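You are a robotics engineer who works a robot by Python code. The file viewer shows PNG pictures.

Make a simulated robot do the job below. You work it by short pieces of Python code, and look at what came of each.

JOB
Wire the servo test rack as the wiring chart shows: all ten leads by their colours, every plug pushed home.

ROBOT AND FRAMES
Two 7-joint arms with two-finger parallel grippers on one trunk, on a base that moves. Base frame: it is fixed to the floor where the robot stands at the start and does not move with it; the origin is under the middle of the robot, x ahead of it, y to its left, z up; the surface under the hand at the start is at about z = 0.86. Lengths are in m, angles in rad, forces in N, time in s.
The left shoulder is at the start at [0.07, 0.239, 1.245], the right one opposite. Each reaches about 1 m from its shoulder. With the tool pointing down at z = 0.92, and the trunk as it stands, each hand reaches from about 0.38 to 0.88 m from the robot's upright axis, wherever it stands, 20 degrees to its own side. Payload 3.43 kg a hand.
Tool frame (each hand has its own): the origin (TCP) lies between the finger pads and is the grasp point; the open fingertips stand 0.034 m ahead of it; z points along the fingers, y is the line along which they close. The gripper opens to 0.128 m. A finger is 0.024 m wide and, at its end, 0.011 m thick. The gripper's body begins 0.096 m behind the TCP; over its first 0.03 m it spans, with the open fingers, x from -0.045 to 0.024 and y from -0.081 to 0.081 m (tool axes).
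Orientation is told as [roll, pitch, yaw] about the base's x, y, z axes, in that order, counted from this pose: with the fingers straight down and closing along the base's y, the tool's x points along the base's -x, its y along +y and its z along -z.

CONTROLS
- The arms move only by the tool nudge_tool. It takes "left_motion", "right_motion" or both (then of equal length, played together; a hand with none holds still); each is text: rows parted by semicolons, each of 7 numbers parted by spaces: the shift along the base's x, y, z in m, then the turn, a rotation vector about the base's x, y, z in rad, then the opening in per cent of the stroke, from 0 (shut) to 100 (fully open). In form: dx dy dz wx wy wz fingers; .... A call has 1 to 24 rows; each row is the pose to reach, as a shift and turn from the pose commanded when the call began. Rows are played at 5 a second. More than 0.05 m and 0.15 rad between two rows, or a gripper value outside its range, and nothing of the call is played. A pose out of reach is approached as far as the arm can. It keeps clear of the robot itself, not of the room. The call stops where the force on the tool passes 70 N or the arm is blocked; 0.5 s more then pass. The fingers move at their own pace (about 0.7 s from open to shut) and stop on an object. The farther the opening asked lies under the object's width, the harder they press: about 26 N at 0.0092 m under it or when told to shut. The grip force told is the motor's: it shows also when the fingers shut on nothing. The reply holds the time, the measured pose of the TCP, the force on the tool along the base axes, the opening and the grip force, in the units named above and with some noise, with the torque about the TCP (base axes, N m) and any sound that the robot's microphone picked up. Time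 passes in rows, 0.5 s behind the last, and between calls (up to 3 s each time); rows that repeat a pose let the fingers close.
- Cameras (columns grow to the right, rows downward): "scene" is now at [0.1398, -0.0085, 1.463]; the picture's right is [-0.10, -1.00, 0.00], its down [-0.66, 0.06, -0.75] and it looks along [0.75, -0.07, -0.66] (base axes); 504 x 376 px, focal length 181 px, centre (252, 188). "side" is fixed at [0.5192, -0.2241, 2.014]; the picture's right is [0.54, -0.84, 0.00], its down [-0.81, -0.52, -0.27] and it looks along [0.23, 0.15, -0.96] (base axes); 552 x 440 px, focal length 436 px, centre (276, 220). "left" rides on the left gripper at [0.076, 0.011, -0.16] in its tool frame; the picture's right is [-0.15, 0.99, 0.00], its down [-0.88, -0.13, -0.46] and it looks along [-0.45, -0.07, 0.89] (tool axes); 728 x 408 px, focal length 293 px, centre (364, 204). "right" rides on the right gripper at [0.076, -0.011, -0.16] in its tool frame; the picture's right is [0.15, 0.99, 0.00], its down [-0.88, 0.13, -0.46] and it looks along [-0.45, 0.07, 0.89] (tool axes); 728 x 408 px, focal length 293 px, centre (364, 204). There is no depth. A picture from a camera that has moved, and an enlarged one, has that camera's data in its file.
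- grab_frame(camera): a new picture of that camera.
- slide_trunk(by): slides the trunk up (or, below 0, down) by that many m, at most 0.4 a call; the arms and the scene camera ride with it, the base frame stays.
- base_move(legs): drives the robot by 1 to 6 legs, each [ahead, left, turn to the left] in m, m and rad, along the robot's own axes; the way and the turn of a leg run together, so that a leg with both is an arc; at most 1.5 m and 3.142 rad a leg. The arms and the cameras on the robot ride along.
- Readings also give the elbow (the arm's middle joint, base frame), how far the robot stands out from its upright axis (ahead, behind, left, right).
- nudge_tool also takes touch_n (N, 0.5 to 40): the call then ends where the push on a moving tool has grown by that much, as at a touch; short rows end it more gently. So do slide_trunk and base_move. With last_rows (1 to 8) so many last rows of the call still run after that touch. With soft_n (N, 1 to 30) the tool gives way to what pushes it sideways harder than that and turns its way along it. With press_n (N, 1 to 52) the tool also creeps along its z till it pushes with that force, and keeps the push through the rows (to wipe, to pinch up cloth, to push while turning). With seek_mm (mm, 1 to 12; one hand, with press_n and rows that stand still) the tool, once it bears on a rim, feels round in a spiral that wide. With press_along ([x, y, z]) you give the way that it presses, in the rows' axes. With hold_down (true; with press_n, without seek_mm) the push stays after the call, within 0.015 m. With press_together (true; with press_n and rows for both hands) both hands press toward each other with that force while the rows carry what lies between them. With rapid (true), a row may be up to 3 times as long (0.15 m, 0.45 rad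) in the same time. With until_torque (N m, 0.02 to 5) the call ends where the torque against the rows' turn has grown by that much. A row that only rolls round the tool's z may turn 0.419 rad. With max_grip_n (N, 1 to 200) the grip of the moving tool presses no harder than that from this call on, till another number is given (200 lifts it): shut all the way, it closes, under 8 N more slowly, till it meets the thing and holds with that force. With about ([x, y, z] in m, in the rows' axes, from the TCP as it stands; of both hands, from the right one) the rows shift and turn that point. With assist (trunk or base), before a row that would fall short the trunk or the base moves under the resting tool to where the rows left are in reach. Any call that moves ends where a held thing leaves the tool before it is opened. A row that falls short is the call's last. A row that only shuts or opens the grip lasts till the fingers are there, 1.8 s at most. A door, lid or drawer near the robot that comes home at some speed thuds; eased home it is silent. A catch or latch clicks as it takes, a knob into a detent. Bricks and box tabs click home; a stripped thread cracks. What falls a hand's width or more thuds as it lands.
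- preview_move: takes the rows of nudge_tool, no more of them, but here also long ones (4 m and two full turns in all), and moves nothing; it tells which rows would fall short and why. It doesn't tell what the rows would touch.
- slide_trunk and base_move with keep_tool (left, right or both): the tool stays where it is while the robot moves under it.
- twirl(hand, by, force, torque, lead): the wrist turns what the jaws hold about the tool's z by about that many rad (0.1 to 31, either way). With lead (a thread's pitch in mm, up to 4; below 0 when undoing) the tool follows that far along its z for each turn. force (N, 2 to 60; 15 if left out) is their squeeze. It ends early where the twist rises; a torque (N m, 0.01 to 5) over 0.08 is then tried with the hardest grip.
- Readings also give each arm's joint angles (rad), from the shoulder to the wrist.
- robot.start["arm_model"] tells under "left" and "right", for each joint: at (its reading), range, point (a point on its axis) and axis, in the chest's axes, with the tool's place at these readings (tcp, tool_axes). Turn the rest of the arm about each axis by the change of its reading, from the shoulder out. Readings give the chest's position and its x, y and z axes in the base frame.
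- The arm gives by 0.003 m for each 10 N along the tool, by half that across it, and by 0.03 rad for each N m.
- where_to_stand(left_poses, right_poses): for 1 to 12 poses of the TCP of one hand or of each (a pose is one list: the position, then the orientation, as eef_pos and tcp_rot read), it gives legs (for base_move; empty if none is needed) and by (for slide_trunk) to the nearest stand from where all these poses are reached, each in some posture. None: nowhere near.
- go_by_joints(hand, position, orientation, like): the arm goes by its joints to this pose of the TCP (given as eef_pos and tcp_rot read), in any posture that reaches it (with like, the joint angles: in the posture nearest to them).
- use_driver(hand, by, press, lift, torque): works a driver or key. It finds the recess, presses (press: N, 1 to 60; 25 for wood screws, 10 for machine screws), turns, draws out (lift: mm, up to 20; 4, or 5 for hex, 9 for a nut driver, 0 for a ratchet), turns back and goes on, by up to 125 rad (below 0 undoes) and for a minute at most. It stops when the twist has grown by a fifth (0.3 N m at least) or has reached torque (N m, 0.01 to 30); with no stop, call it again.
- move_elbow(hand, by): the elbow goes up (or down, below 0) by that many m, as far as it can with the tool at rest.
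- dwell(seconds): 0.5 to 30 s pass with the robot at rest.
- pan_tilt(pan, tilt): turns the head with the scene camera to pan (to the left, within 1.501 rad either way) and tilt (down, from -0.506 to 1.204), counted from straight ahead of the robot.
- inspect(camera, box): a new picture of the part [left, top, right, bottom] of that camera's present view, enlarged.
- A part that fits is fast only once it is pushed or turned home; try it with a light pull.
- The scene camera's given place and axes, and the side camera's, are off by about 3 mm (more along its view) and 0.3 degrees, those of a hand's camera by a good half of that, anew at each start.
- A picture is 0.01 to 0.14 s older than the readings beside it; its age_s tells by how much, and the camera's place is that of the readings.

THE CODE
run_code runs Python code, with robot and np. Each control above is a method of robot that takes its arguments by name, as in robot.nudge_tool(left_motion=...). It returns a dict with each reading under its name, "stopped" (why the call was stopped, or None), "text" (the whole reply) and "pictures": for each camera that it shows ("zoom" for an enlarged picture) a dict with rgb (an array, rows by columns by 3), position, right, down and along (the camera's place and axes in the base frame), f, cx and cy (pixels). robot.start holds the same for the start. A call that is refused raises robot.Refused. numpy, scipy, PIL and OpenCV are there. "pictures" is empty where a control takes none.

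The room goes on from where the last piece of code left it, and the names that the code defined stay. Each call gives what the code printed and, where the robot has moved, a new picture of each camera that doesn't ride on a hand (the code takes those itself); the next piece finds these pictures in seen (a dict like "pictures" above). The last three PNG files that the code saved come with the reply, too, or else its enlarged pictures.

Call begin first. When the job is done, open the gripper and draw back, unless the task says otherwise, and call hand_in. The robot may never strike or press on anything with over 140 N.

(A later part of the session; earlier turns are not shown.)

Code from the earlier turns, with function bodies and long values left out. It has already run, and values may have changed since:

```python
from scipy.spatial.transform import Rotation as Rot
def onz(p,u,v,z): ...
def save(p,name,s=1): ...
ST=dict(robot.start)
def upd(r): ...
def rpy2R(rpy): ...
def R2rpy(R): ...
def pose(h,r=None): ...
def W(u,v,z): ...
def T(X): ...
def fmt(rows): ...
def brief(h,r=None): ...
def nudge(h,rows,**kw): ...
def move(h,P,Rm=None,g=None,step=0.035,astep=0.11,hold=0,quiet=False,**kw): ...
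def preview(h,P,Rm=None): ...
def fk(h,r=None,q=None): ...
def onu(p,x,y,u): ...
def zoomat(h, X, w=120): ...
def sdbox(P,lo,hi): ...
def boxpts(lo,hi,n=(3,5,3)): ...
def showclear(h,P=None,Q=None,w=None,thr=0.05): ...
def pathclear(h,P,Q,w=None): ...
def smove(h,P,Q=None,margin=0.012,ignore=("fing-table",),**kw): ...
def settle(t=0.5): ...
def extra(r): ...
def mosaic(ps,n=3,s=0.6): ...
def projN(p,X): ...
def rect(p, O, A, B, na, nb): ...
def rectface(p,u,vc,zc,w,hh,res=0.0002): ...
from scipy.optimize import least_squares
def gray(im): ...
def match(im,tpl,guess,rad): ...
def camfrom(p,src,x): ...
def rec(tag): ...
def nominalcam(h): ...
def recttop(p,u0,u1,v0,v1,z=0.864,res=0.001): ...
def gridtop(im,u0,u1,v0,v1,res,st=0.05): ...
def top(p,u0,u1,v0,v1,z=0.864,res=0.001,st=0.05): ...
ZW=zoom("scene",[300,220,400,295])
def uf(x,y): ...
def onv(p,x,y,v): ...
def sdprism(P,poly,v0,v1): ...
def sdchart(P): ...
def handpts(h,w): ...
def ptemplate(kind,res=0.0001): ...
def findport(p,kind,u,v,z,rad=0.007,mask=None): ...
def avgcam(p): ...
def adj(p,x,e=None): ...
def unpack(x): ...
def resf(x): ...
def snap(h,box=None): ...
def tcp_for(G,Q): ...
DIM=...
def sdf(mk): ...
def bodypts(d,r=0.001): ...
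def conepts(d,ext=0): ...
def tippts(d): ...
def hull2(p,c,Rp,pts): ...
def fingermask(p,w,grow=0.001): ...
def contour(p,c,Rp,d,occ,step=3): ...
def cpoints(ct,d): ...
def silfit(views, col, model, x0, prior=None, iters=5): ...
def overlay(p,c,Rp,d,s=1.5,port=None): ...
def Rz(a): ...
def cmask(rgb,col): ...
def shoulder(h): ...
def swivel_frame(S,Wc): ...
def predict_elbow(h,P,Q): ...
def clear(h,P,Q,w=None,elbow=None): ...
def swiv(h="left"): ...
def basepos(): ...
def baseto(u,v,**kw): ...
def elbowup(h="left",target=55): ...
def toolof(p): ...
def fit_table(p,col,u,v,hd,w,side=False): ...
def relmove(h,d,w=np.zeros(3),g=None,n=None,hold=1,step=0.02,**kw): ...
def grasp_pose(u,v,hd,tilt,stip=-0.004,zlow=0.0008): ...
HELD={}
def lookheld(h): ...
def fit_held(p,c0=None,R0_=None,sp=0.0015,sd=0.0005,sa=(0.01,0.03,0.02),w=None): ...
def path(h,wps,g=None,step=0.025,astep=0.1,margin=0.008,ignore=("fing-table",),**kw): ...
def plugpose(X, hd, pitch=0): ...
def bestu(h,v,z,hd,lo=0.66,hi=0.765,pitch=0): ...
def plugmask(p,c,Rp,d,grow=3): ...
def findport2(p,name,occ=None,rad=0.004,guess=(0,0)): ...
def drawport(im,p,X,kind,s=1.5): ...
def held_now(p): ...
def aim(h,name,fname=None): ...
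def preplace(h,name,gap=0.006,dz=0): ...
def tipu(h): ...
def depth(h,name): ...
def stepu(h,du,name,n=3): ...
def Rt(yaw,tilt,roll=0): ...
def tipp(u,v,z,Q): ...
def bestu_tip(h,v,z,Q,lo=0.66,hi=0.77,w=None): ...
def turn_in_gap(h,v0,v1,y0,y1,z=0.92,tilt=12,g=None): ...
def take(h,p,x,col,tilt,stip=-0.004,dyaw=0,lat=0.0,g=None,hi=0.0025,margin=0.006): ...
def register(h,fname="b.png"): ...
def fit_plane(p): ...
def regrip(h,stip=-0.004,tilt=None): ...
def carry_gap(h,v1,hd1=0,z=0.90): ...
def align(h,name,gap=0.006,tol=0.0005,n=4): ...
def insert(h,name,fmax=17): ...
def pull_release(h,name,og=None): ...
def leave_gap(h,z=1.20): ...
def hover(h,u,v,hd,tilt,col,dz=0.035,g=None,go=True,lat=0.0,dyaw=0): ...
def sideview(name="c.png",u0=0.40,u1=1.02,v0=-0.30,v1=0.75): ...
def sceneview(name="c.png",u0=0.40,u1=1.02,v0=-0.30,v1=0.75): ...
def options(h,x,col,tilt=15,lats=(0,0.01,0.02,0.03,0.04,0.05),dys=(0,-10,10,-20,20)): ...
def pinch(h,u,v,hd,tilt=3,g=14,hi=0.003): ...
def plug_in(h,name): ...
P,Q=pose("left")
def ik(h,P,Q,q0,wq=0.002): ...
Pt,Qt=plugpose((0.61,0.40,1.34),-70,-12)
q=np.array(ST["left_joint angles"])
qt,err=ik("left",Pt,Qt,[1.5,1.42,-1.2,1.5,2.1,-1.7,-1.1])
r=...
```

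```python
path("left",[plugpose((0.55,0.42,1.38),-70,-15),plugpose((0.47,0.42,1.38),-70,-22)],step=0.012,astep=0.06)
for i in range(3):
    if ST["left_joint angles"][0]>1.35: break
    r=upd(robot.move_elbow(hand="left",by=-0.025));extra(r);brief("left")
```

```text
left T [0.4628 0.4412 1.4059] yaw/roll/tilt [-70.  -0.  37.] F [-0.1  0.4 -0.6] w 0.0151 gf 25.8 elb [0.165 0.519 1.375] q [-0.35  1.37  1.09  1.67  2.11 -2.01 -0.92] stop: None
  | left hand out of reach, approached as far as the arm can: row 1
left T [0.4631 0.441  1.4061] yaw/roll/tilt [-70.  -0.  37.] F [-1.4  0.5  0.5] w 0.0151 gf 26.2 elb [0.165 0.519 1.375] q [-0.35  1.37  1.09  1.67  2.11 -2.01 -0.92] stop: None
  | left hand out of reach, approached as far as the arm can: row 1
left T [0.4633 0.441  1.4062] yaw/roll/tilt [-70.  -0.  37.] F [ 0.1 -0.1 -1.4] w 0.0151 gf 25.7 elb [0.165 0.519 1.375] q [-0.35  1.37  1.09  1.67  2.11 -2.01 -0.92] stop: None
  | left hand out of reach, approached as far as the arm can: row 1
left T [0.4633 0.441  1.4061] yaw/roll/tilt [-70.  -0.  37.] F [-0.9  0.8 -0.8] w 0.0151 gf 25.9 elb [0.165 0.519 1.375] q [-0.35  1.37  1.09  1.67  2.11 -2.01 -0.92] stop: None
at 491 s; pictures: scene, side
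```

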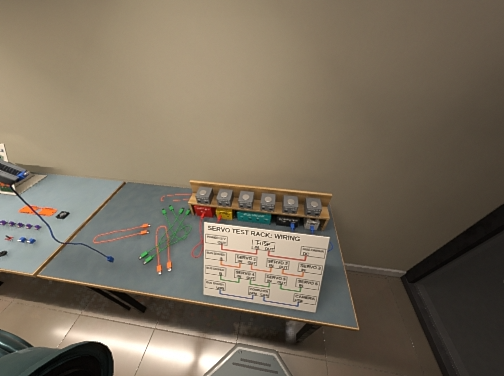

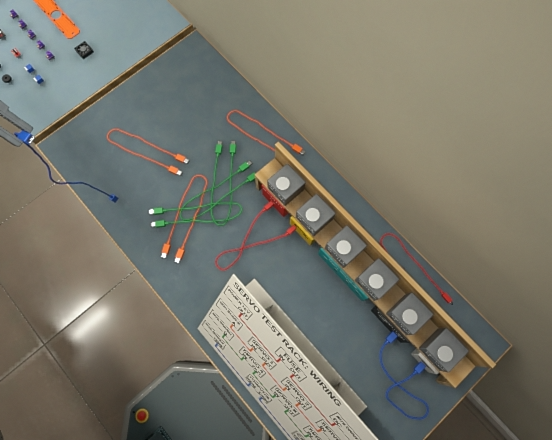

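```python
for u in (0.50,0.54,0.58,0.62,0.66):
    path("left",[plugpose((u,0.42,1.36),-45,-42)],step=0.012,astep=0.08)
    q=ST["left_joint angles"]
    if q[1]>1.3 and q[0]<1.0:
        r=upd(robot.move_elbow(hand="left",by=-0.06));extra(r);brief("left")
```

```text
left T [0.4779 0.4416 1.3756] yaw/roll/tilt [-45.2   0.1  56.9] F [ 0.2  0.1 -0.5] w 0.0151 gf 25.9 elb [0.125 0.48  1.261] q [-0.33  1.08  1.2   1.83  2.01 -1.72 -0.64] stop: None
left T [0.5197 0.4422 1.376 ] yaw/roll/tilt [-45.1   0.1  56.8] F [-0.1 -0.7 -0.2] w 0.0151 gf 26.3 elb [0.144 0.492 1.28 ] q [-0.29  1.14  1.07  1.78  2.   -1.63 -0.67] stop: None
left T [0.5587 0.4399 1.3752] yaw/roll/tilt [-44.4   0.   57.4] F [-0.9  0.2 -0.5] w 0.0151 gf 25.9 elb [0.158 0.5   1.306] q [-0.28  1.21  0.95  1.73  2.   -1.52 -0.7 ] stop: None
left T [0.5998 0.4423 1.3752] yaw/roll/tilt [-45.1   0.   56.8] F [ 0.5 -1.1 -1.4] w 0.0151 gf 26.0 elb [0.175 0.511 1.339] q [-0.23  1.31  0.78  1.64  2.05 -1.42 -0.77] stop: None
left T [0.6006 0.4422 1.3766] yaw/roll/tilt [-45.1   0.1  56.8] F [ 0.7 -0.9 -0.4] w 0.0151 gf 25.7 elb [0.214 0.495 1.286] q [ 0.13  1.18  0.65  1.64  1.89 -1.62 -0.68] stop: None
left T [0.6391 0.4423 1.3755] yaw/roll/tilt [-45.1  -0.3  57.2] F [-0.6  0.   0.3] w 0.0151 gf 26.4 elb [0.233 0.496 1.312] q [ 0.26  1.23  0.43  1.55  1.91 -1.53 -0.72] stop: None
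at 504 s; pictures: scene, side
```

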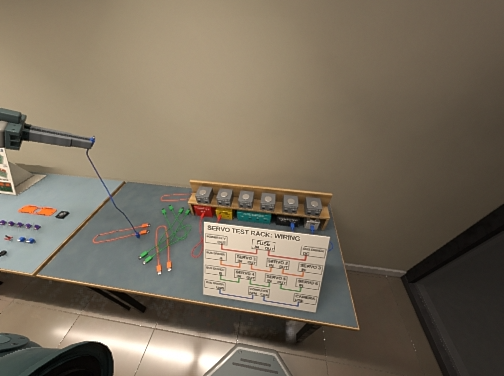

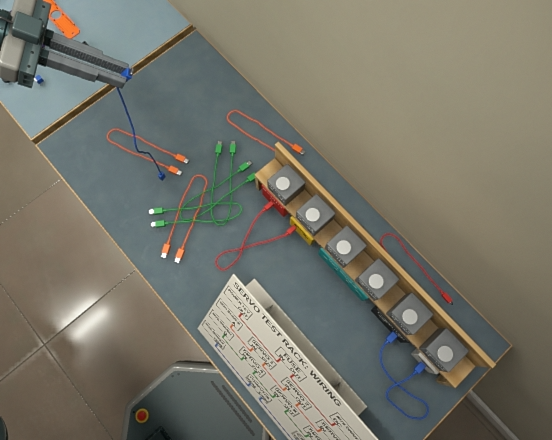

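```python
path("left",[plugpose((0.70,0.25,1.36),-55,-40)],step=0.012,astep=0.08)
assert ST["left_joint angles"][1]<1.25
path("left",[plugpose((0.70,0.10,1.35),-70,-30)],step=0.012,astep=0.08)
r=upd(robot.move_elbow(hand="left",by=0.12));extra(r);brief("left")
assert ST["left_joint angles"][1]<1.25
path("left",[plugpose((0.69,-0.03,1.33),-90,-10)],step=0.012,astep=0.06);elbowup(target=70)
path("left",[plugpose((0.69,-0.07,1.32),-90,0)],step=0.012,astep=0.06);settle(2)
sideview("a.png",0.5,0.9,-0.3,0.3)
```

```text
left T [0.6833 0.2736 1.3769] yaw/roll/tilt [-55.    0.2  54.8] F [-0.4  0.3 -0.2] w 0.0151 gf 25.8 elb [0.307 0.481 1.308] q [ 0.66  1.14 -0.05  1.79  1.85 -1.44 -0.5 ] stop: None
left T [0.6929 0.1248 1.3715] yaw/roll/tilt [-70.1  -0.1  45.2] F [ 0.1 -0.3  0. ] w 0.0151 gf 25.6 elb [0.423 0.414 1.306] q [ 1.02  0.89 -0.39  1.87  1.75 -1.63 -0.37] stop: None
left T [0.6933 0.125  1.3714] yaw/roll/tilt [-70.1  -0.1  45.2] F [ 0.4  0.4 -1.1] w 0.0151 gf 25.9 elb [0.376 0.469 1.427] q [ 1.47  1.15 -1.14  1.87  2.   -1.21 -0.5 ] stop: None
left T [ 0.6899 -0.0133  1.3599] yaw/roll/tilt [-89.9  -0.1  25.1] F [ 0.  -0.1 -0.3] w 0.0151 gf 25.6 elb [0.509 0.352 1.467] q [ 1.65  0.74 -1.29  1.79  1.9  -1.49 -0.46] stop: None
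swivel 70.6 [ 2.15  0.7  -2.02  1.78  2.26 -1.08 -0.7 ]
left T [ 0.6921 -0.0596  1.3506] yaw/roll/tilt [-90.1   0.2  15. ] F [ 0.4  0.2 -0.1] w 0.0151 gf 26.1 elb [0.496 0.276 1.637] q [ 2.18  0.52 -2.06  1.75  2.21 -1.12 -0.58] stop: None
at 526 s; pictures: scene, side, a.png
```

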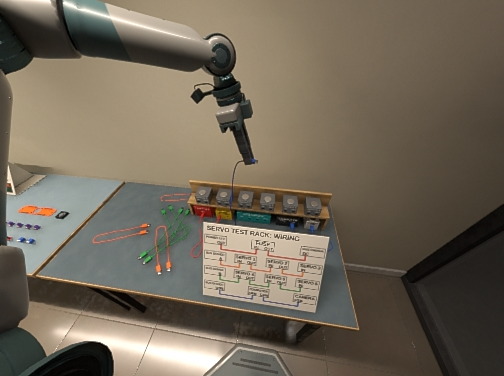

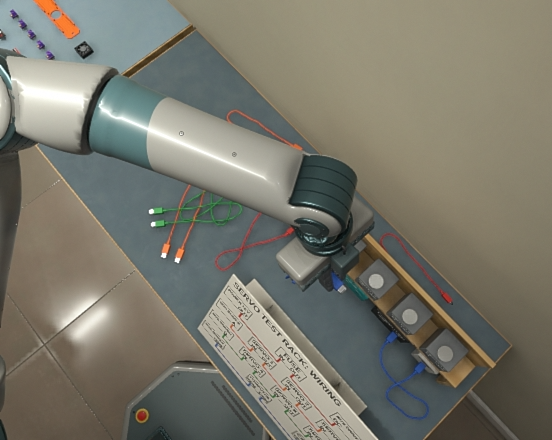

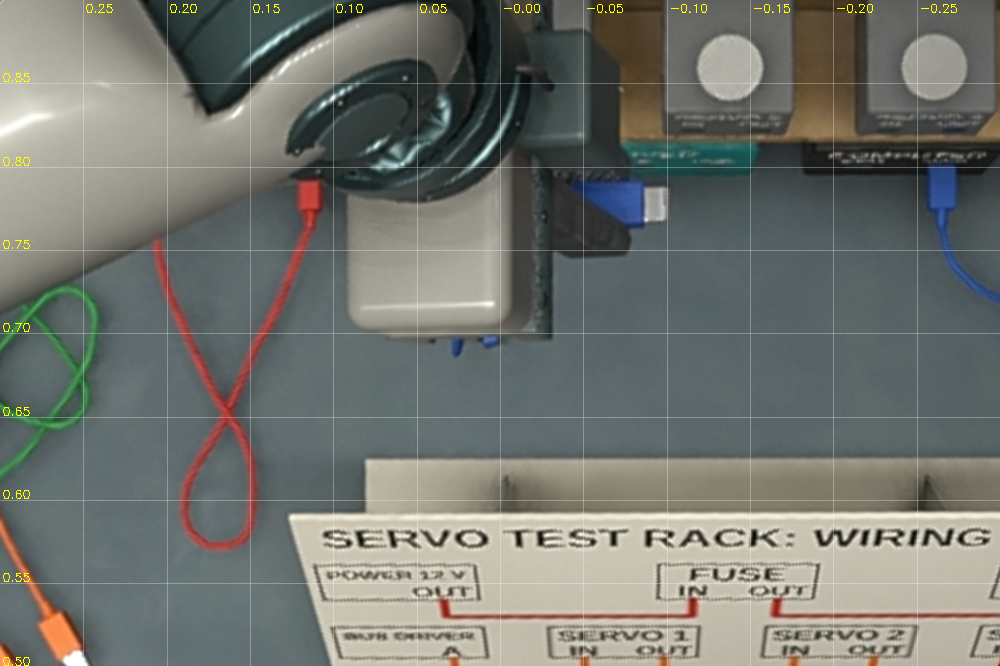

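```python
path("left",[plugpose((0.685,-0.07,1.285),-90),plugpose((0.685,-0.12,1.25),-90),plugpose((0.688,-0.17,1.20),-90)],step=0.008);settle()
baseto(0.10,-0.33,keep_tool="left");brief("left");elbowup()
path("left",[plugpose((0.69,-0.27,1.06),-90),plugpose((0.69,-0.29,0.94),-90)],step=0.012);settle();showclear("left")
sideview("a.png",0.5,0.9,-0.4,0.2)
```

```text
left T [ 0.6874 -0.1591  1.2318] yaw/roll/tilt [-90.1  -0.3  15. ] F [1.8 0.5 0.5] w 0.0151 gf 25.9 elb [0.555 0.185 1.595] q [ 2.02  0.29 -2.13  1.74  2.08 -0.88 -0.4 ] stop: None
base (array([ 0.1013, -0.3269]), np.float64(-0.005473965940878955)) None
left T [ 0.6879 -0.1573  1.2327] yaw/roll/tilt [-90.1  -0.3  15. ] F [ 0.1  0.1 -0.9] w 0.0151 gf 26.0 elb [0.493 0.157 1.584] q [ 2.07  0.67 -2.21  1.87  2.04 -0.96 -0.64] stop: None
swivel 61.9 [ 2.07  0.67 -2.21  1.87  2.04 -0.96 -0.64]
left T [ 0.6904 -0.2776  0.9724] yaw/roll/tilt [-89.7   0.2  14.4] F [ 0.3  0.1 -0.3] w 0.0151 gf 25.7 elb [0.587 0.04  1.396] q [ 1.53  0.37 -2.16  1.63  1.57 -0.72 -0.32] stop: None
  clear: {'body-chart': 0.02, 'body-rack': 0.032, 'wrist-chart': 0.046}
at 545 s; pictures: scene, side, a.png
```

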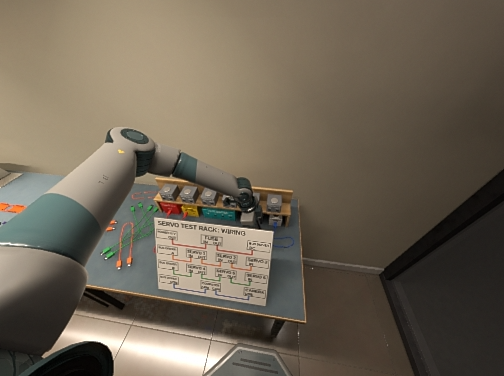

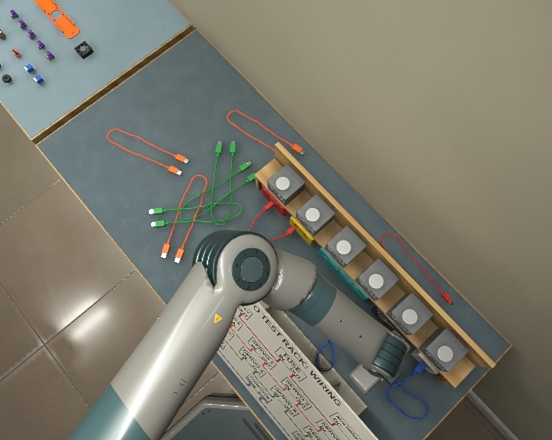

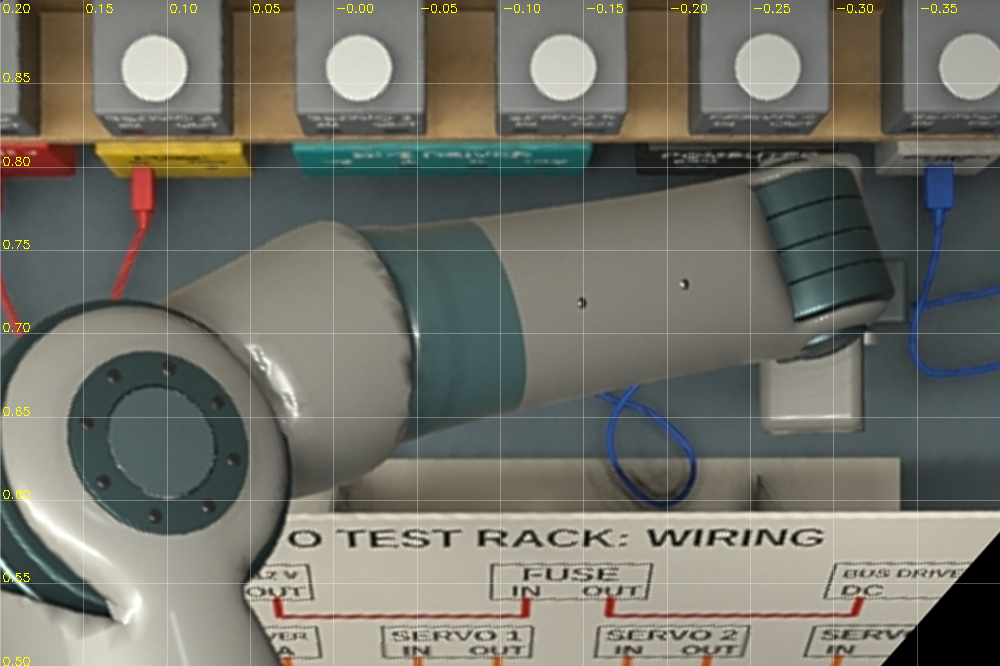

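```python
carry_gap("left",-0.22,0,z=0.92);settle()
save(snap("left"),"d.png",1.5)
path("left",[plugpose((0.752,-0.214,0.90),0)])
plug_in("left","ARM")
```

```text
left T [ 0.7493 -0.2211  0.9521] yaw/roll/tilt [ 0.  -0.1 14.6] F [-0.1  0.6  0.5] w 0.0151 gf 26.2 elb [0.575 0.052 1.355] q [ 1.42  0.4  -2.04  1.6   1.09 -0.99  1.44] stop: None
left T [ 0.7405 -0.2124  0.9314] yaw/roll/tilt [-0.  -0.4 15.1] F [-0.6  0.2  0.2] w 0.0151 gf 25.7 elb [0.57  0.053 1.347] q [ 1.39  0.41 -2.07  1.6   1.04 -0.96  1.48] stop: None
left T [ 0.7538 -0.2136  0.922 ] yaw/roll/tilt [-0.   0.3 15. ] F [ 1.   0.3 -1.7] w 0.0151 gf 26.5 elb [0.57  0.043 1.339] q [ 1.37  0.38 -2.07  1.53  1.07 -0.95  1.43] stop: None
  clear: {'fing-rack': 0.019, 'fing-table': 0.026, 'body-rack': 0.02}
in hand: shift mm (plug axes) [-0.12  0.26  0.01] turn deg [-0.  -0.9 -0.1] q 1.0
ARM port-tip mm [ 7.94 -0.82 -0.55] seen vs map [-0.8  0.3] score 80 yaw/pitch/roll [-0.2 -1.   0.2]
in hand: shift mm (plug axes) [-0.1   0.26 -0.04] turn deg [-0.  -1.1 -0.1] q 1.0
ARM port-tip mm [ 6.15  0.03 -0.79] seen vs map [-0.6  0.1] score 71 yaw/pitch/roll [-0.2 -0.7  0.2]
in hand: shift mm (plug axes) [-0.11  0.26  0.  ] turn deg [-0.  -0.9 -0.1] q 1.0
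ARM port-tip mm [6.25 0.26 0.66] seen vs map [ 0.3 -0.6] score 63 yaw/pitch/roll [-0.2  0.6  0.1]
in hand: shift mm (plug axes) [-0.11  0.2  -0.02] turn deg [-0.  -1.1 -0.2] q 1.0
ARM port-tip mm [ 5.08 -0.43  0.44] seen vs map [-0.4  0.1] score 72 yaw/pitch/roll [-0.3  0.3  0.1]
first stop: depth 1.8 F [-4.6 -0.   1.1]
  du 0.0015 depth 3.2 F [-6.1  0.5  0.9]
  du 0.0015 depth 3.8 F [-8.1  0.7  1.4]
  du 0.0015 depth 3.5 F [-9.9  1.9  0.9]
  du 0.0015 depth 6.8 F [-8.6  1.   1.8]
  | heard: snap
  du 0.0015 depth 8.2 F [-8.6  1.6  0.5]
  du 0.0012 depth 8.5 F [-9.3  0.9  0.9]
  du 0.0012 depth 8.5 F [-13.1   0.1   1. ]
  du -0.003 depth 8.6 F [-6.2  1.7  1.4]
  du -0.003 depth 8.5 F [-1.7  0.5 -1.2]
  du -0.0012 depth 8.5 F [ 2.4 -0.3 -0.4]
  du 0.001 depth 8.5 F [ 1.3 -0.5  0.6]
pull test 8.5 8.5 True
OK ARM
at 568 s; pictures: scene, side, a.png, b.png, c.png
```

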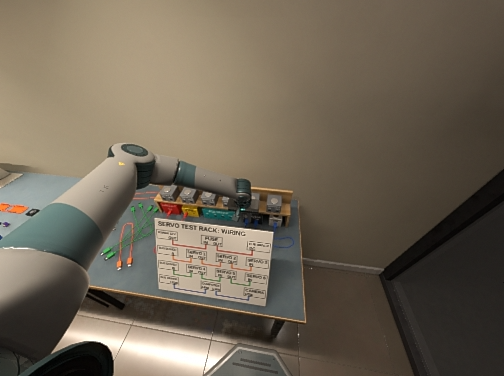

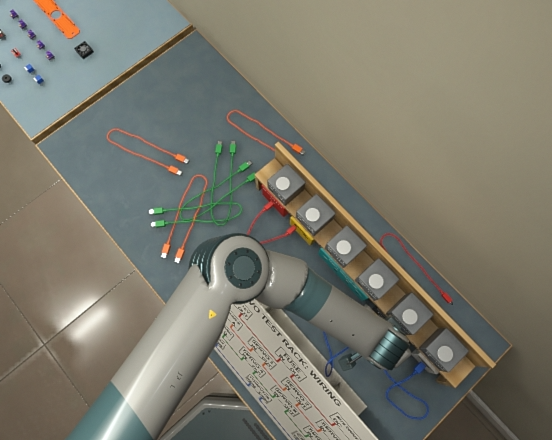

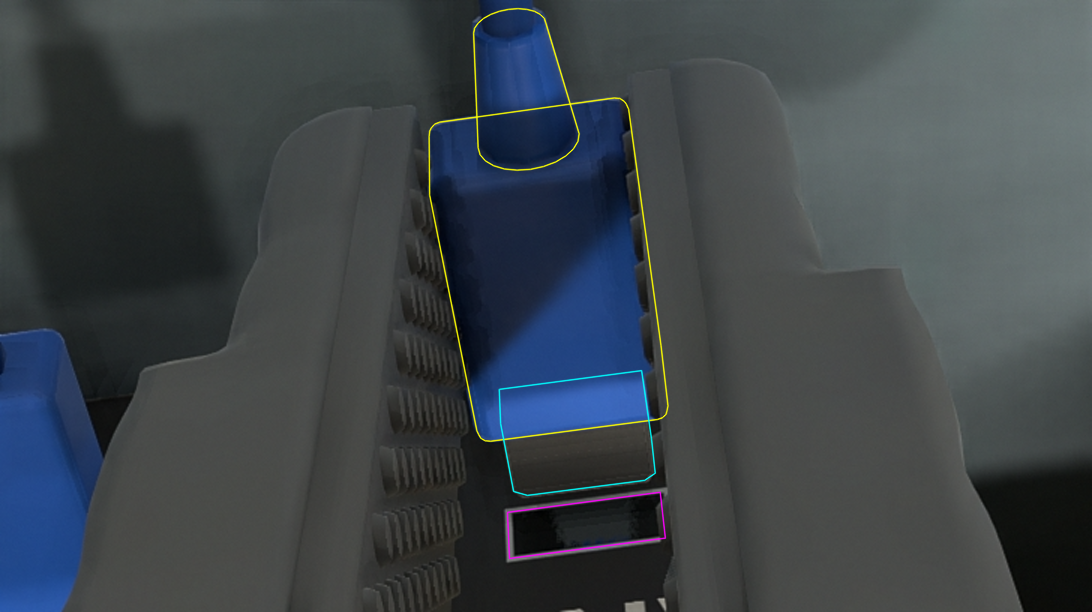

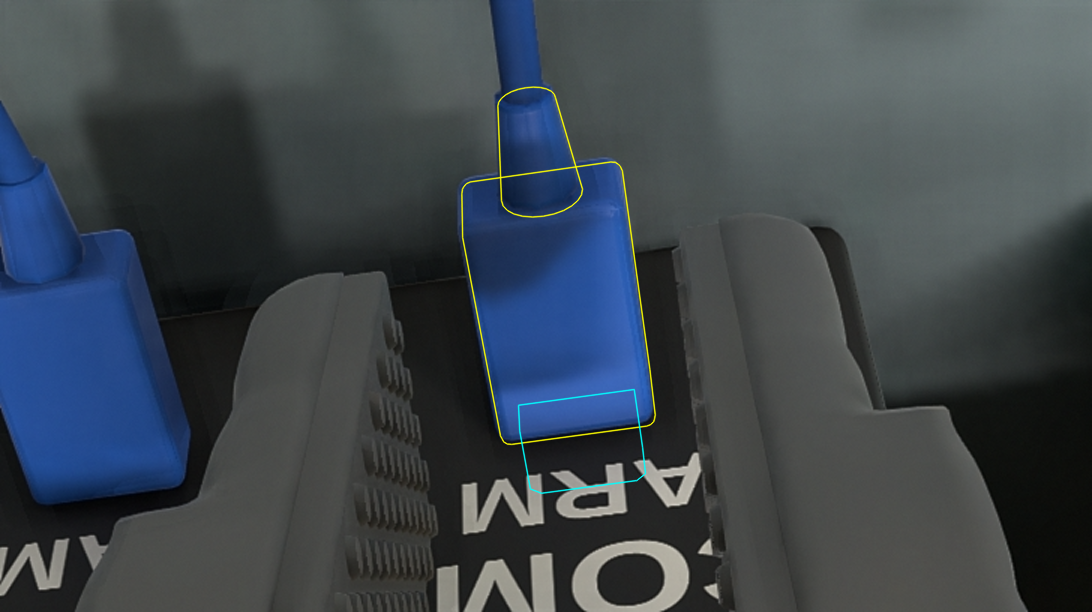

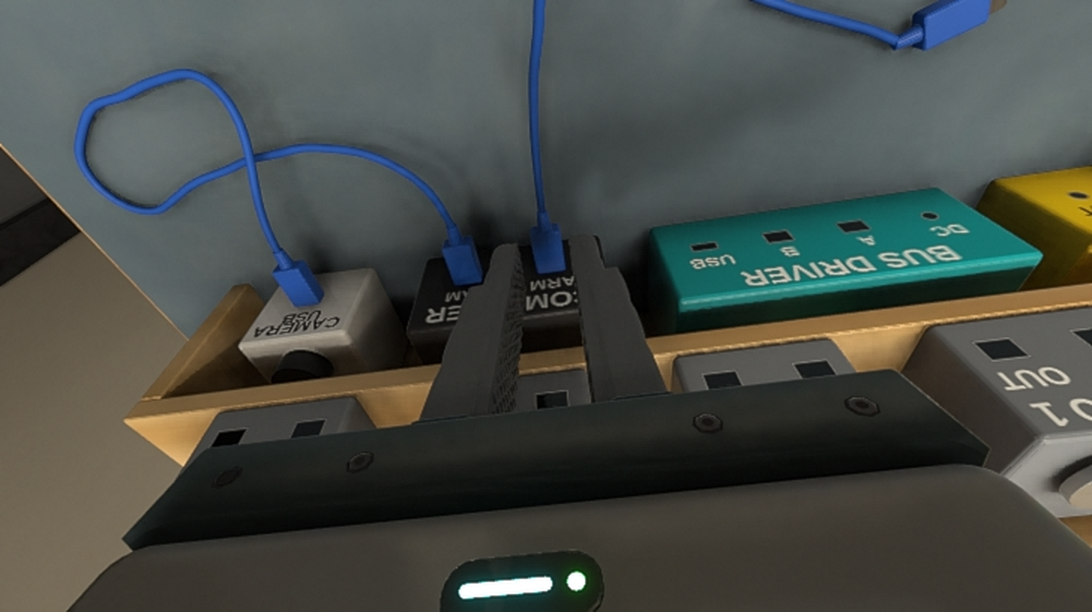

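```python
L=snap("left");X=T(onz(L,955/1.5,18/1.5,0.866));print(X)
path("left",[tipp(0.755,-0.19,0.935,Rt(0,12))],g=25)
turn_in_gap("left",-0.19,X[1]-0.005,0,85,z=0.925);settle();elbowup();showclear("left")
p=zoomat("left",W(*X),150)
x,q,M=fit_table(p,"blue",X[0],X[1],100,0.032);save(overlay(p,*M),"a.png")
x2,q2,M2=fit_table(p,"blue",X[0],X[1],100,0.032,side=True);save(overlay(p,*M2),"b.png")
options("left",x,"blue",lats=(0,0.01,0.02),dys=(0,-10))
```

```text
[ 0.7046 -0.018   0.866 ]
left T [ 0.749  -0.1908  0.966 ] yaw/roll/tilt [ 0.1 -0.2 11.9] F [ 0.5 -0.5 -0.2] w 0.032 gf 0.0 elb [0.569 0.07  1.372] q [ 1.46  0.45 -2.06  1.61  1.2  -0.98  1.35] stop: None
left T [ 0.6936 -0.031   0.9586] yaw/roll/tilt [84.6 -0.1 12.1] F [ 0.5 -0.1  0.3] w 0.032 gf 0.0 elb [0.515 0.163 1.356] q [ 1.39  0.7  -1.96  1.68  1.22 -1.26  2.59] stop: None
swivel 54.7 [ 1.59  0.58 -2.32  1.67  1.36 -1.02  2.67]
  clear: {'body-chart': 0.024, 'body-rack': 0.026, 'cam-chart': 0.049, 'wrist-chart': 0.043}
plug on table u,v,hd [ 0.7058 -0.021 ] 109.6 q 0.97
plug on table u,v,hd [ 0.7044 -0.0245] 113.5 q 0.28
0 ['0.000:body-rack -0.014', '0.010:body-rack -0.005', '0.020:body-rack 0.005']
-10 ['0.000:body-rack -0.005', '0.010:body-rack 0.005', '0.020:fing-chart 0.014']
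at 576 s; pictures: scene, side, a.png, b.png
```

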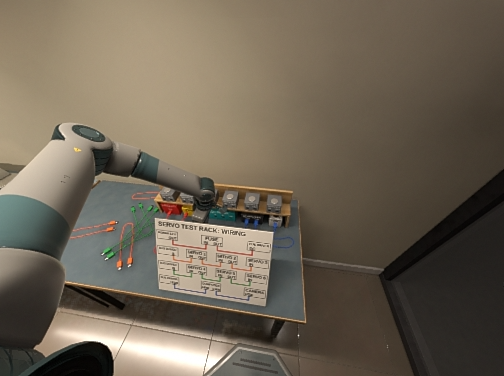

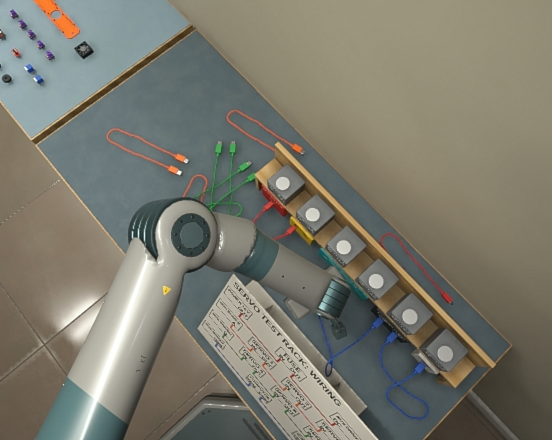

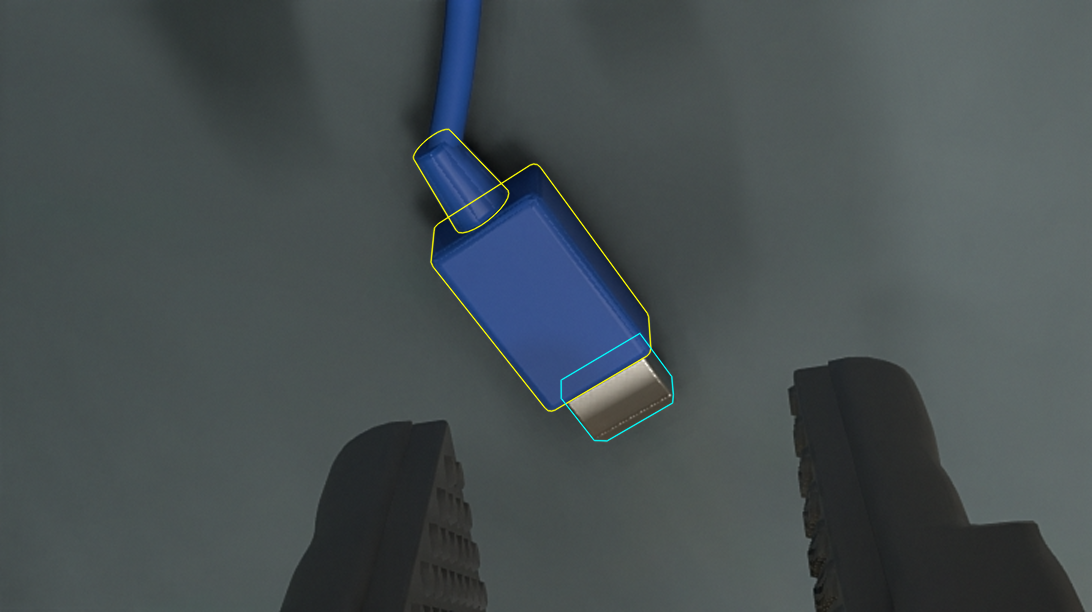

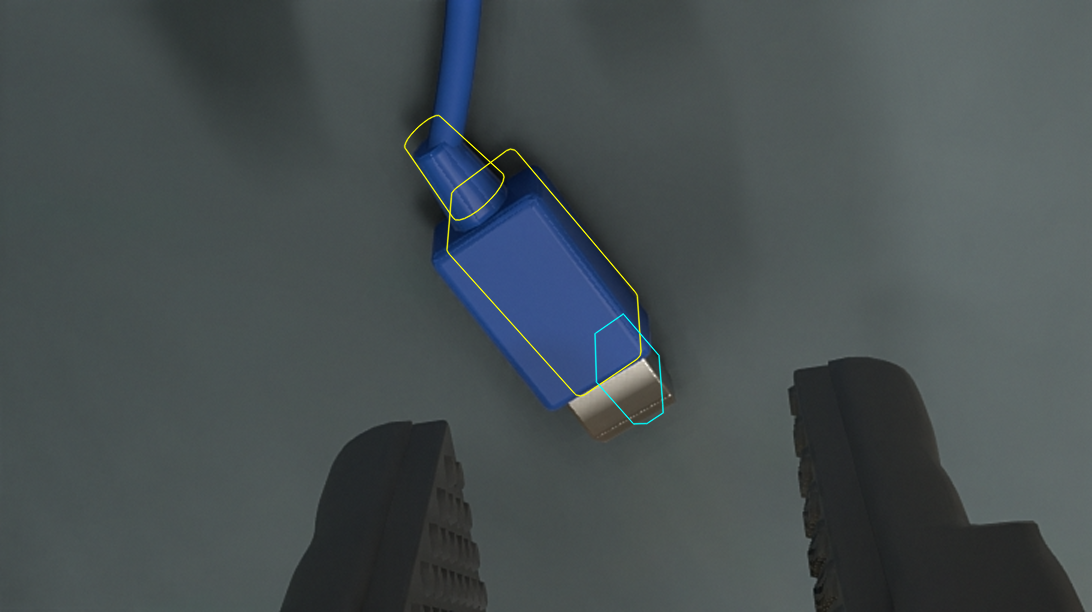

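```python
def axial():
    # how far the plug's centre stands ahead of the fingertips' middle
    return float((HELD["c"]-np.array([0,0,0.034]))@HELD["R"][:,0])
def ensure_grip(h):
    print("axial mm",round(axial()*1000,1),"w",ST[h+"_gripper_width"])
    if not(0.0015<axial()<0.0075): regrip(h);print("axial mm",round(axial()*1000,1))
    assert 0.001<axial()<0.008 and abs(ST[h+"_gripper_width"]-(DIM[HELD["col"]]["W"]-0.0006))<0.0012
P2=take("left",p,x,"blue",15,dyaw=-15,lat=0.012,g=44)
ensure_grip("left")
carry_gap("left",-0.10,0,z=0.905)
path("left",[plugpose((0.752,-0.128,0.90),0)])
plug_in("left","USB")
```

```text
| stopped in row 10 (left hand): the force on the tool changed by as much as was asked; the commanded pose now lies on the row's line, as far along as the tool got
touch dz mm -0.8
left T [ 0.6947 -0.0331  0.8963] yaw/roll/tilt [94.7 -0.1 15.1] F [ 0.6 -0.2  1.9] w 0.0151 gf 26.0 elb [0.534 0.123 1.333] q [ 1.34  0.58 -2.07  1.51  1.25 -1.18  2.76] stop: None
along its axis mm [8.67 0.42] q 0.71
in hand: shift mm (plug axes) [0.03 0.16 0.  ] turn deg [ 0.1  0.3 -1.2] q 0.94
axial mm 12.7 w 0.0151
plug on table u,v,hd [ 0.694  -0.0114] 92.8 q 0.99
  | stopped in row 10 (left hand): the force on the tool changed by as much as was asked; the commanded pose now lies on the row's line, as far along as the tool got
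touch dz mm -0.6
left T [ 0.6949 -0.0233  0.8966] yaw/roll/tilt [92.7  0.2 14.8] F [-0.7 -0.5 -0.3] w 0.0151 gf 25.7 elb [0.532 0.129 1.333] q [ 1.35  0.6  -2.08  1.52  1.25 -1.17  2.72] stop: None
along its axis mm [ 0.1  -0.04] q 0.97
in hand: shift mm (plug axes) [ 0.05  0.08 -0.02] turn deg [-0.1  0.5  0.4] q 1.0
axial mm 4.1
left T [ 0.742  -0.0995  0.9382] yaw/roll/tilt [ 0.  -0.2 14.8] F [-0.7  0.1  0.3] w 0.0151 gf 25.7 elb [0.537 0.132 1.372] q [ 1.46  0.61 -2.16  1.66  1.08 -0.85  1.34] stop: None
left T [ 0.7396 -0.1275  0.9305] yaw/roll/tilt [-0.   0.  15.2] F [0.3 0.4 0.6] w 0.0151 gf 25.6 elb [0.546 0.114 1.362] q [ 1.44  0.56 -2.14  1.66  1.04 -0.88  1.4 ] stop: None
left T [ 0.7511 -0.1282  0.9236] yaw/roll/tilt [-0.   0.  15.2] F [-0.1 -1.1  0.1] w 0.0151 gf 25.8 elb [0.551 0.106 1.357] q [ 1.42  0.54 -2.13  1.6   1.06 -0.86  1.36] stop: None
  clear: {'fing-rack': 0.021, 'fing-table': 0.028, 'body-rack': 0.024}
in hand: shift mm (plug axes) [-0.01  0.02 -0.03] turn deg [-0.1  0.2  0.2] q 1.0
USB port-tip mm [ 7.64 -0.15 -1.01] seen vs map [-1.1  0.7] score 67 yaw/pitch/roll [-0.2 -0.5 -0. ]
in hand: shift mm (plug axes) [-0.    0.03 -0.03] turn deg [-0.1  0.3  0.2] q 1.0
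USB port-tip mm [5.62 0.18 1.05] seen vs map [-0.4  0. ] score 67 yaw/pitch/roll [-0.2 -0.5 -0. ]
in hand: shift mm (plug axes) [-0.    0.08 -0.02] turn deg [-0.1  0.5  0.3] q 1.0
USB port-tip mm [ 6.57 -1.02 -1.03] seen vs map [-1.8 -0.9] score 69 yaw/pitch/roll [-0.1 -0.3 -0. ]
in hand: shift mm (plug axes) [-0.    0.08 -0.05] turn deg [-0.   0.2  0.3] q 1.0
USB port-tip mm [6.35 0.09 0.02] seen vs map [ 0.2 -0.9] score 68 yaw/pitch/roll [-0.1 -0.6 -0. ]
  | stopped in row 6 (left hand): the force on the tool changed by as much as was asked; the commanded pose now lies on the row's line, as far along as the tool got
first stop: depth 0.5 F [ 0.3  1.  -0.7]
  du 0.0015 depth 0.1 F [-1.1  1.8  0.8]
  du 0.0015 depth 1.7 F [-3.1  0.2 -0.1]
  du 0.0015 depth 2.0 F [-4.1  0.2  0. ]
  du 0.0015 depth 2.7 F [-5.6  1.9  0.5]
  du 0.0015 depth 4.4 F [-7.8  2.4  1.1]
  du 0.0015 depth 5.5 F [-9.3  0.7  2.7]
  du 0.0015 depth 6.8 F [-8.6  0.9  3.8]
  | heard: snap
  du 0.0015 depth 8.2 F [-7.3  1.1  1.9]
  du 0.0012 depth 9.1 F [-10.    0.1   0.9]
  du 0.0012 depth 9.2 F [-10.4  -0.3   1.6]
  du 0.0012 depth 9.2 F [-15.4   1.2   4.1]
  du -0.003 depth 9.2 F [-10.1   2.2   1.2]
  du -0.003 depth 9.2 F [-3.   0.2 -0.2]
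  du -0.0012 depth 9.3 F [ 1.   0.2 -0.8]
  du -0.0012 depth 9.1 F [ 4.4  1.4 -1.6]
  du 0.001 depth 9.1 F [ 4.1  0.4 -1.4]
pull test 9.2 9.1 True
OK USB
at 618 s; pictures: scene, side, a.png, b.png, c.png
```

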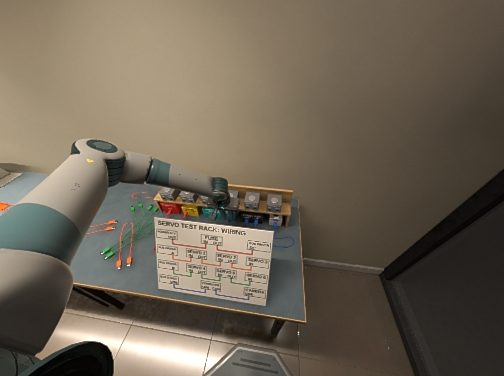

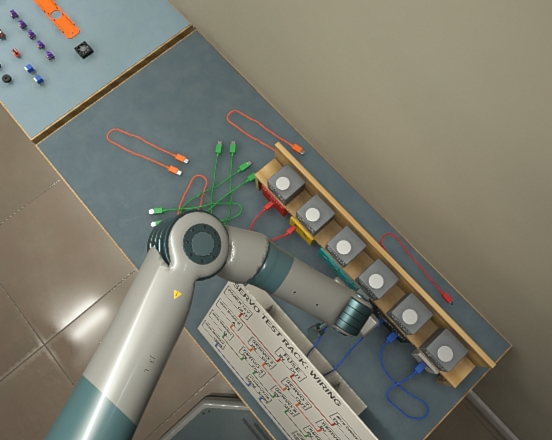

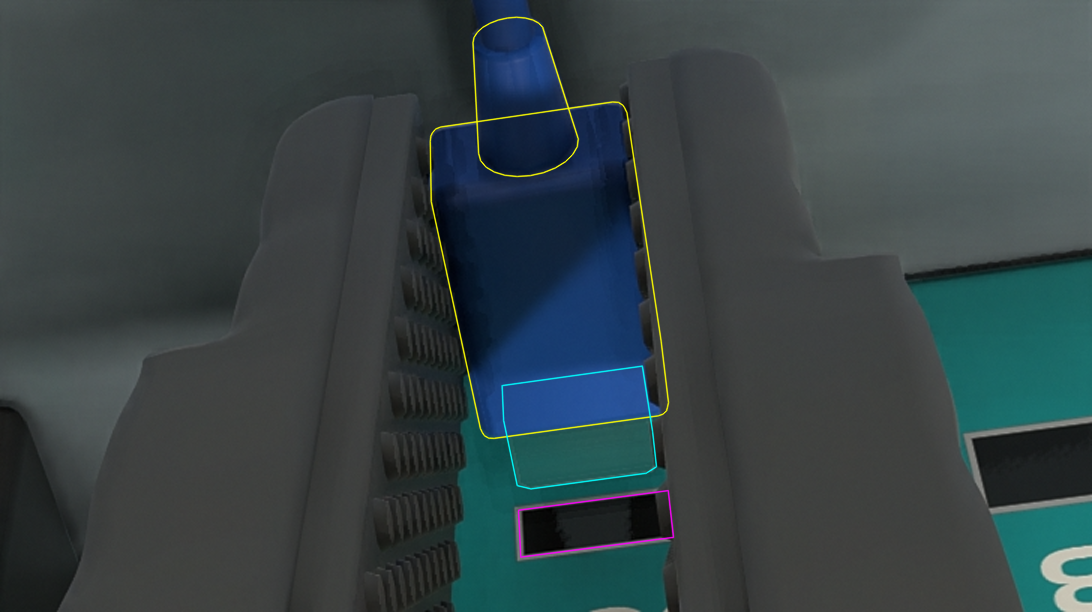

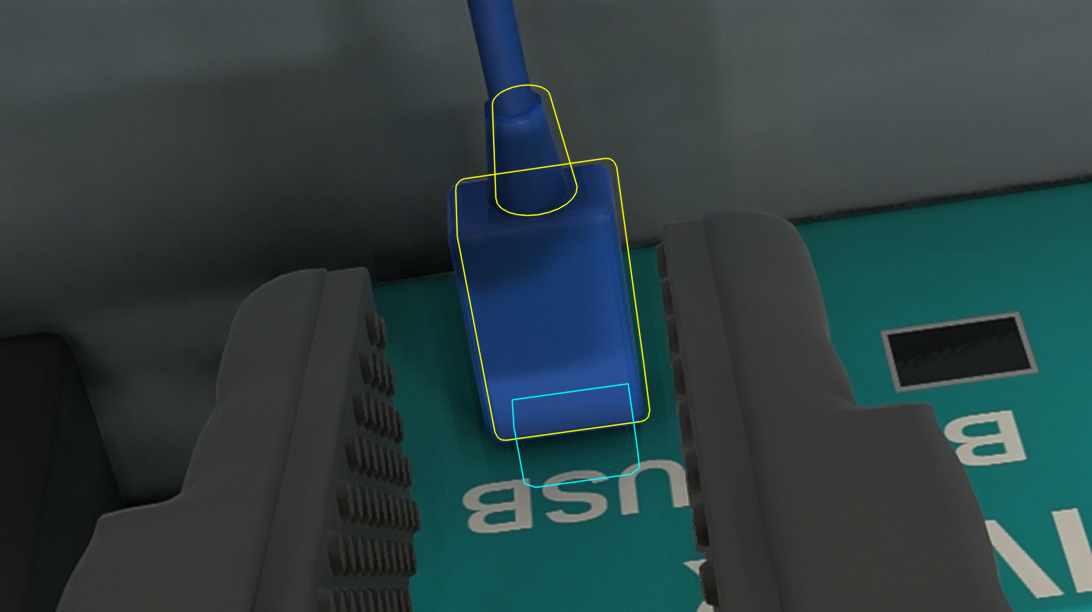

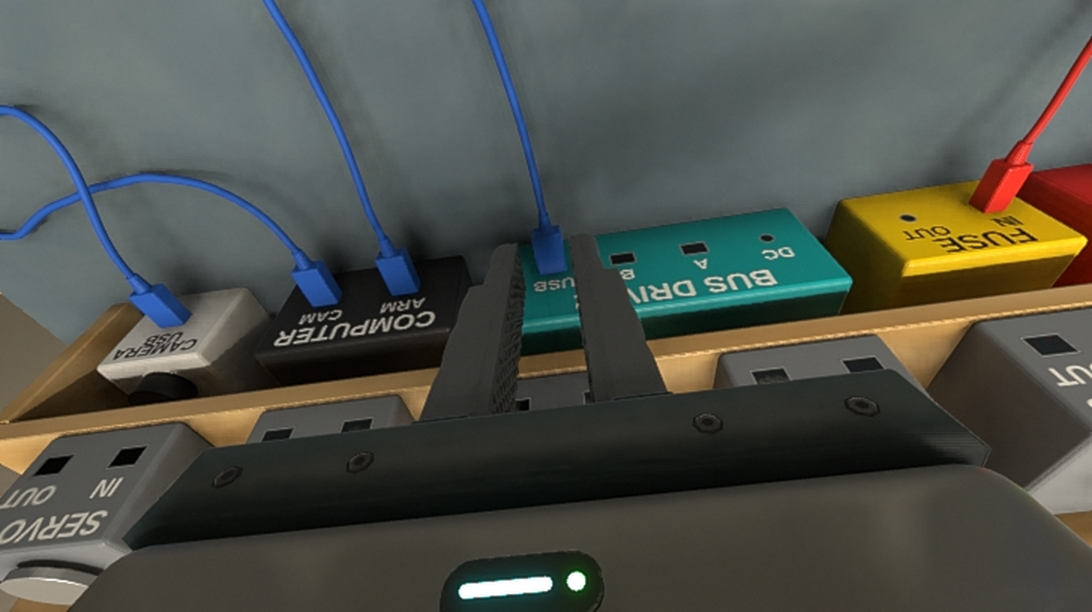

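```python
a=onu(ZW,200,168,1.032);print("baseboard top front",a,"wall",T(onz(ZW,200,158.5,a[2])))
leave_gap("left",1.16)
path("left",[tipp(0.80,-0.13,1.13,Rt(-45,0)),tipp(0.92,-0.12,1.12,Rt(-90,0))],g=60);settle();showclear("left")
B1=snap("left");save(B1,"a.png",1.5)
path("left",[tipp(0.92,-0.26,1.12,Rt(-90,0))]);settle()
B2=snap("left");save(B2,"b.png",1.5)
save(np.vstack([top(p,0.86,1.06,-0.42,0.02,0.864,0.0004,0.02) for p in(B1,B2)]),"c.png")
```

```text
baseboard top front [ 1.032  -1.0068  0.0917] wall [ 1.0504 -1.0133  0.0917]
left T [ 0.7427 -0.1281  1.1603] yaw/roll/tilt [-0.1 -0.4  6.4] F [-0.2 -0.1 -0.6] w 0.0229 gf 0.2 elb [0.532 0.137 1.504] q [ 1.81  0.63 -2.02  1.76  1.61 -1.18  1.1 ] stop: None
left T [ 0.9215 -0.1202  1.1515] yaw/roll/tilt [-89.9   0.3  -0.2] F [ 0.7  0.5 -0.5] w 0.0771 gf 0.1 elb [ 0.596 -0.017  1.429] q [ 1.59  0.25 -1.82  0.67  1.77 -1.43 -1.16] stop: None
  clear: {'body-wall': 0.032}
left T [ 0.9238 -0.261   1.154 ] yaw/roll/tilt [-90.    0.1  -0. ] F [ 0.6 -0.2  0. ] w 0.0771 gf 0.1 elb [ 0.601 -0.149  1.417] q [ 1.55 -0.07 -1.75  0.35  1.73 -1.48 -1.15] stop: None
at 627 s; pictures: scene, side, a.png, b.png, c.png
```

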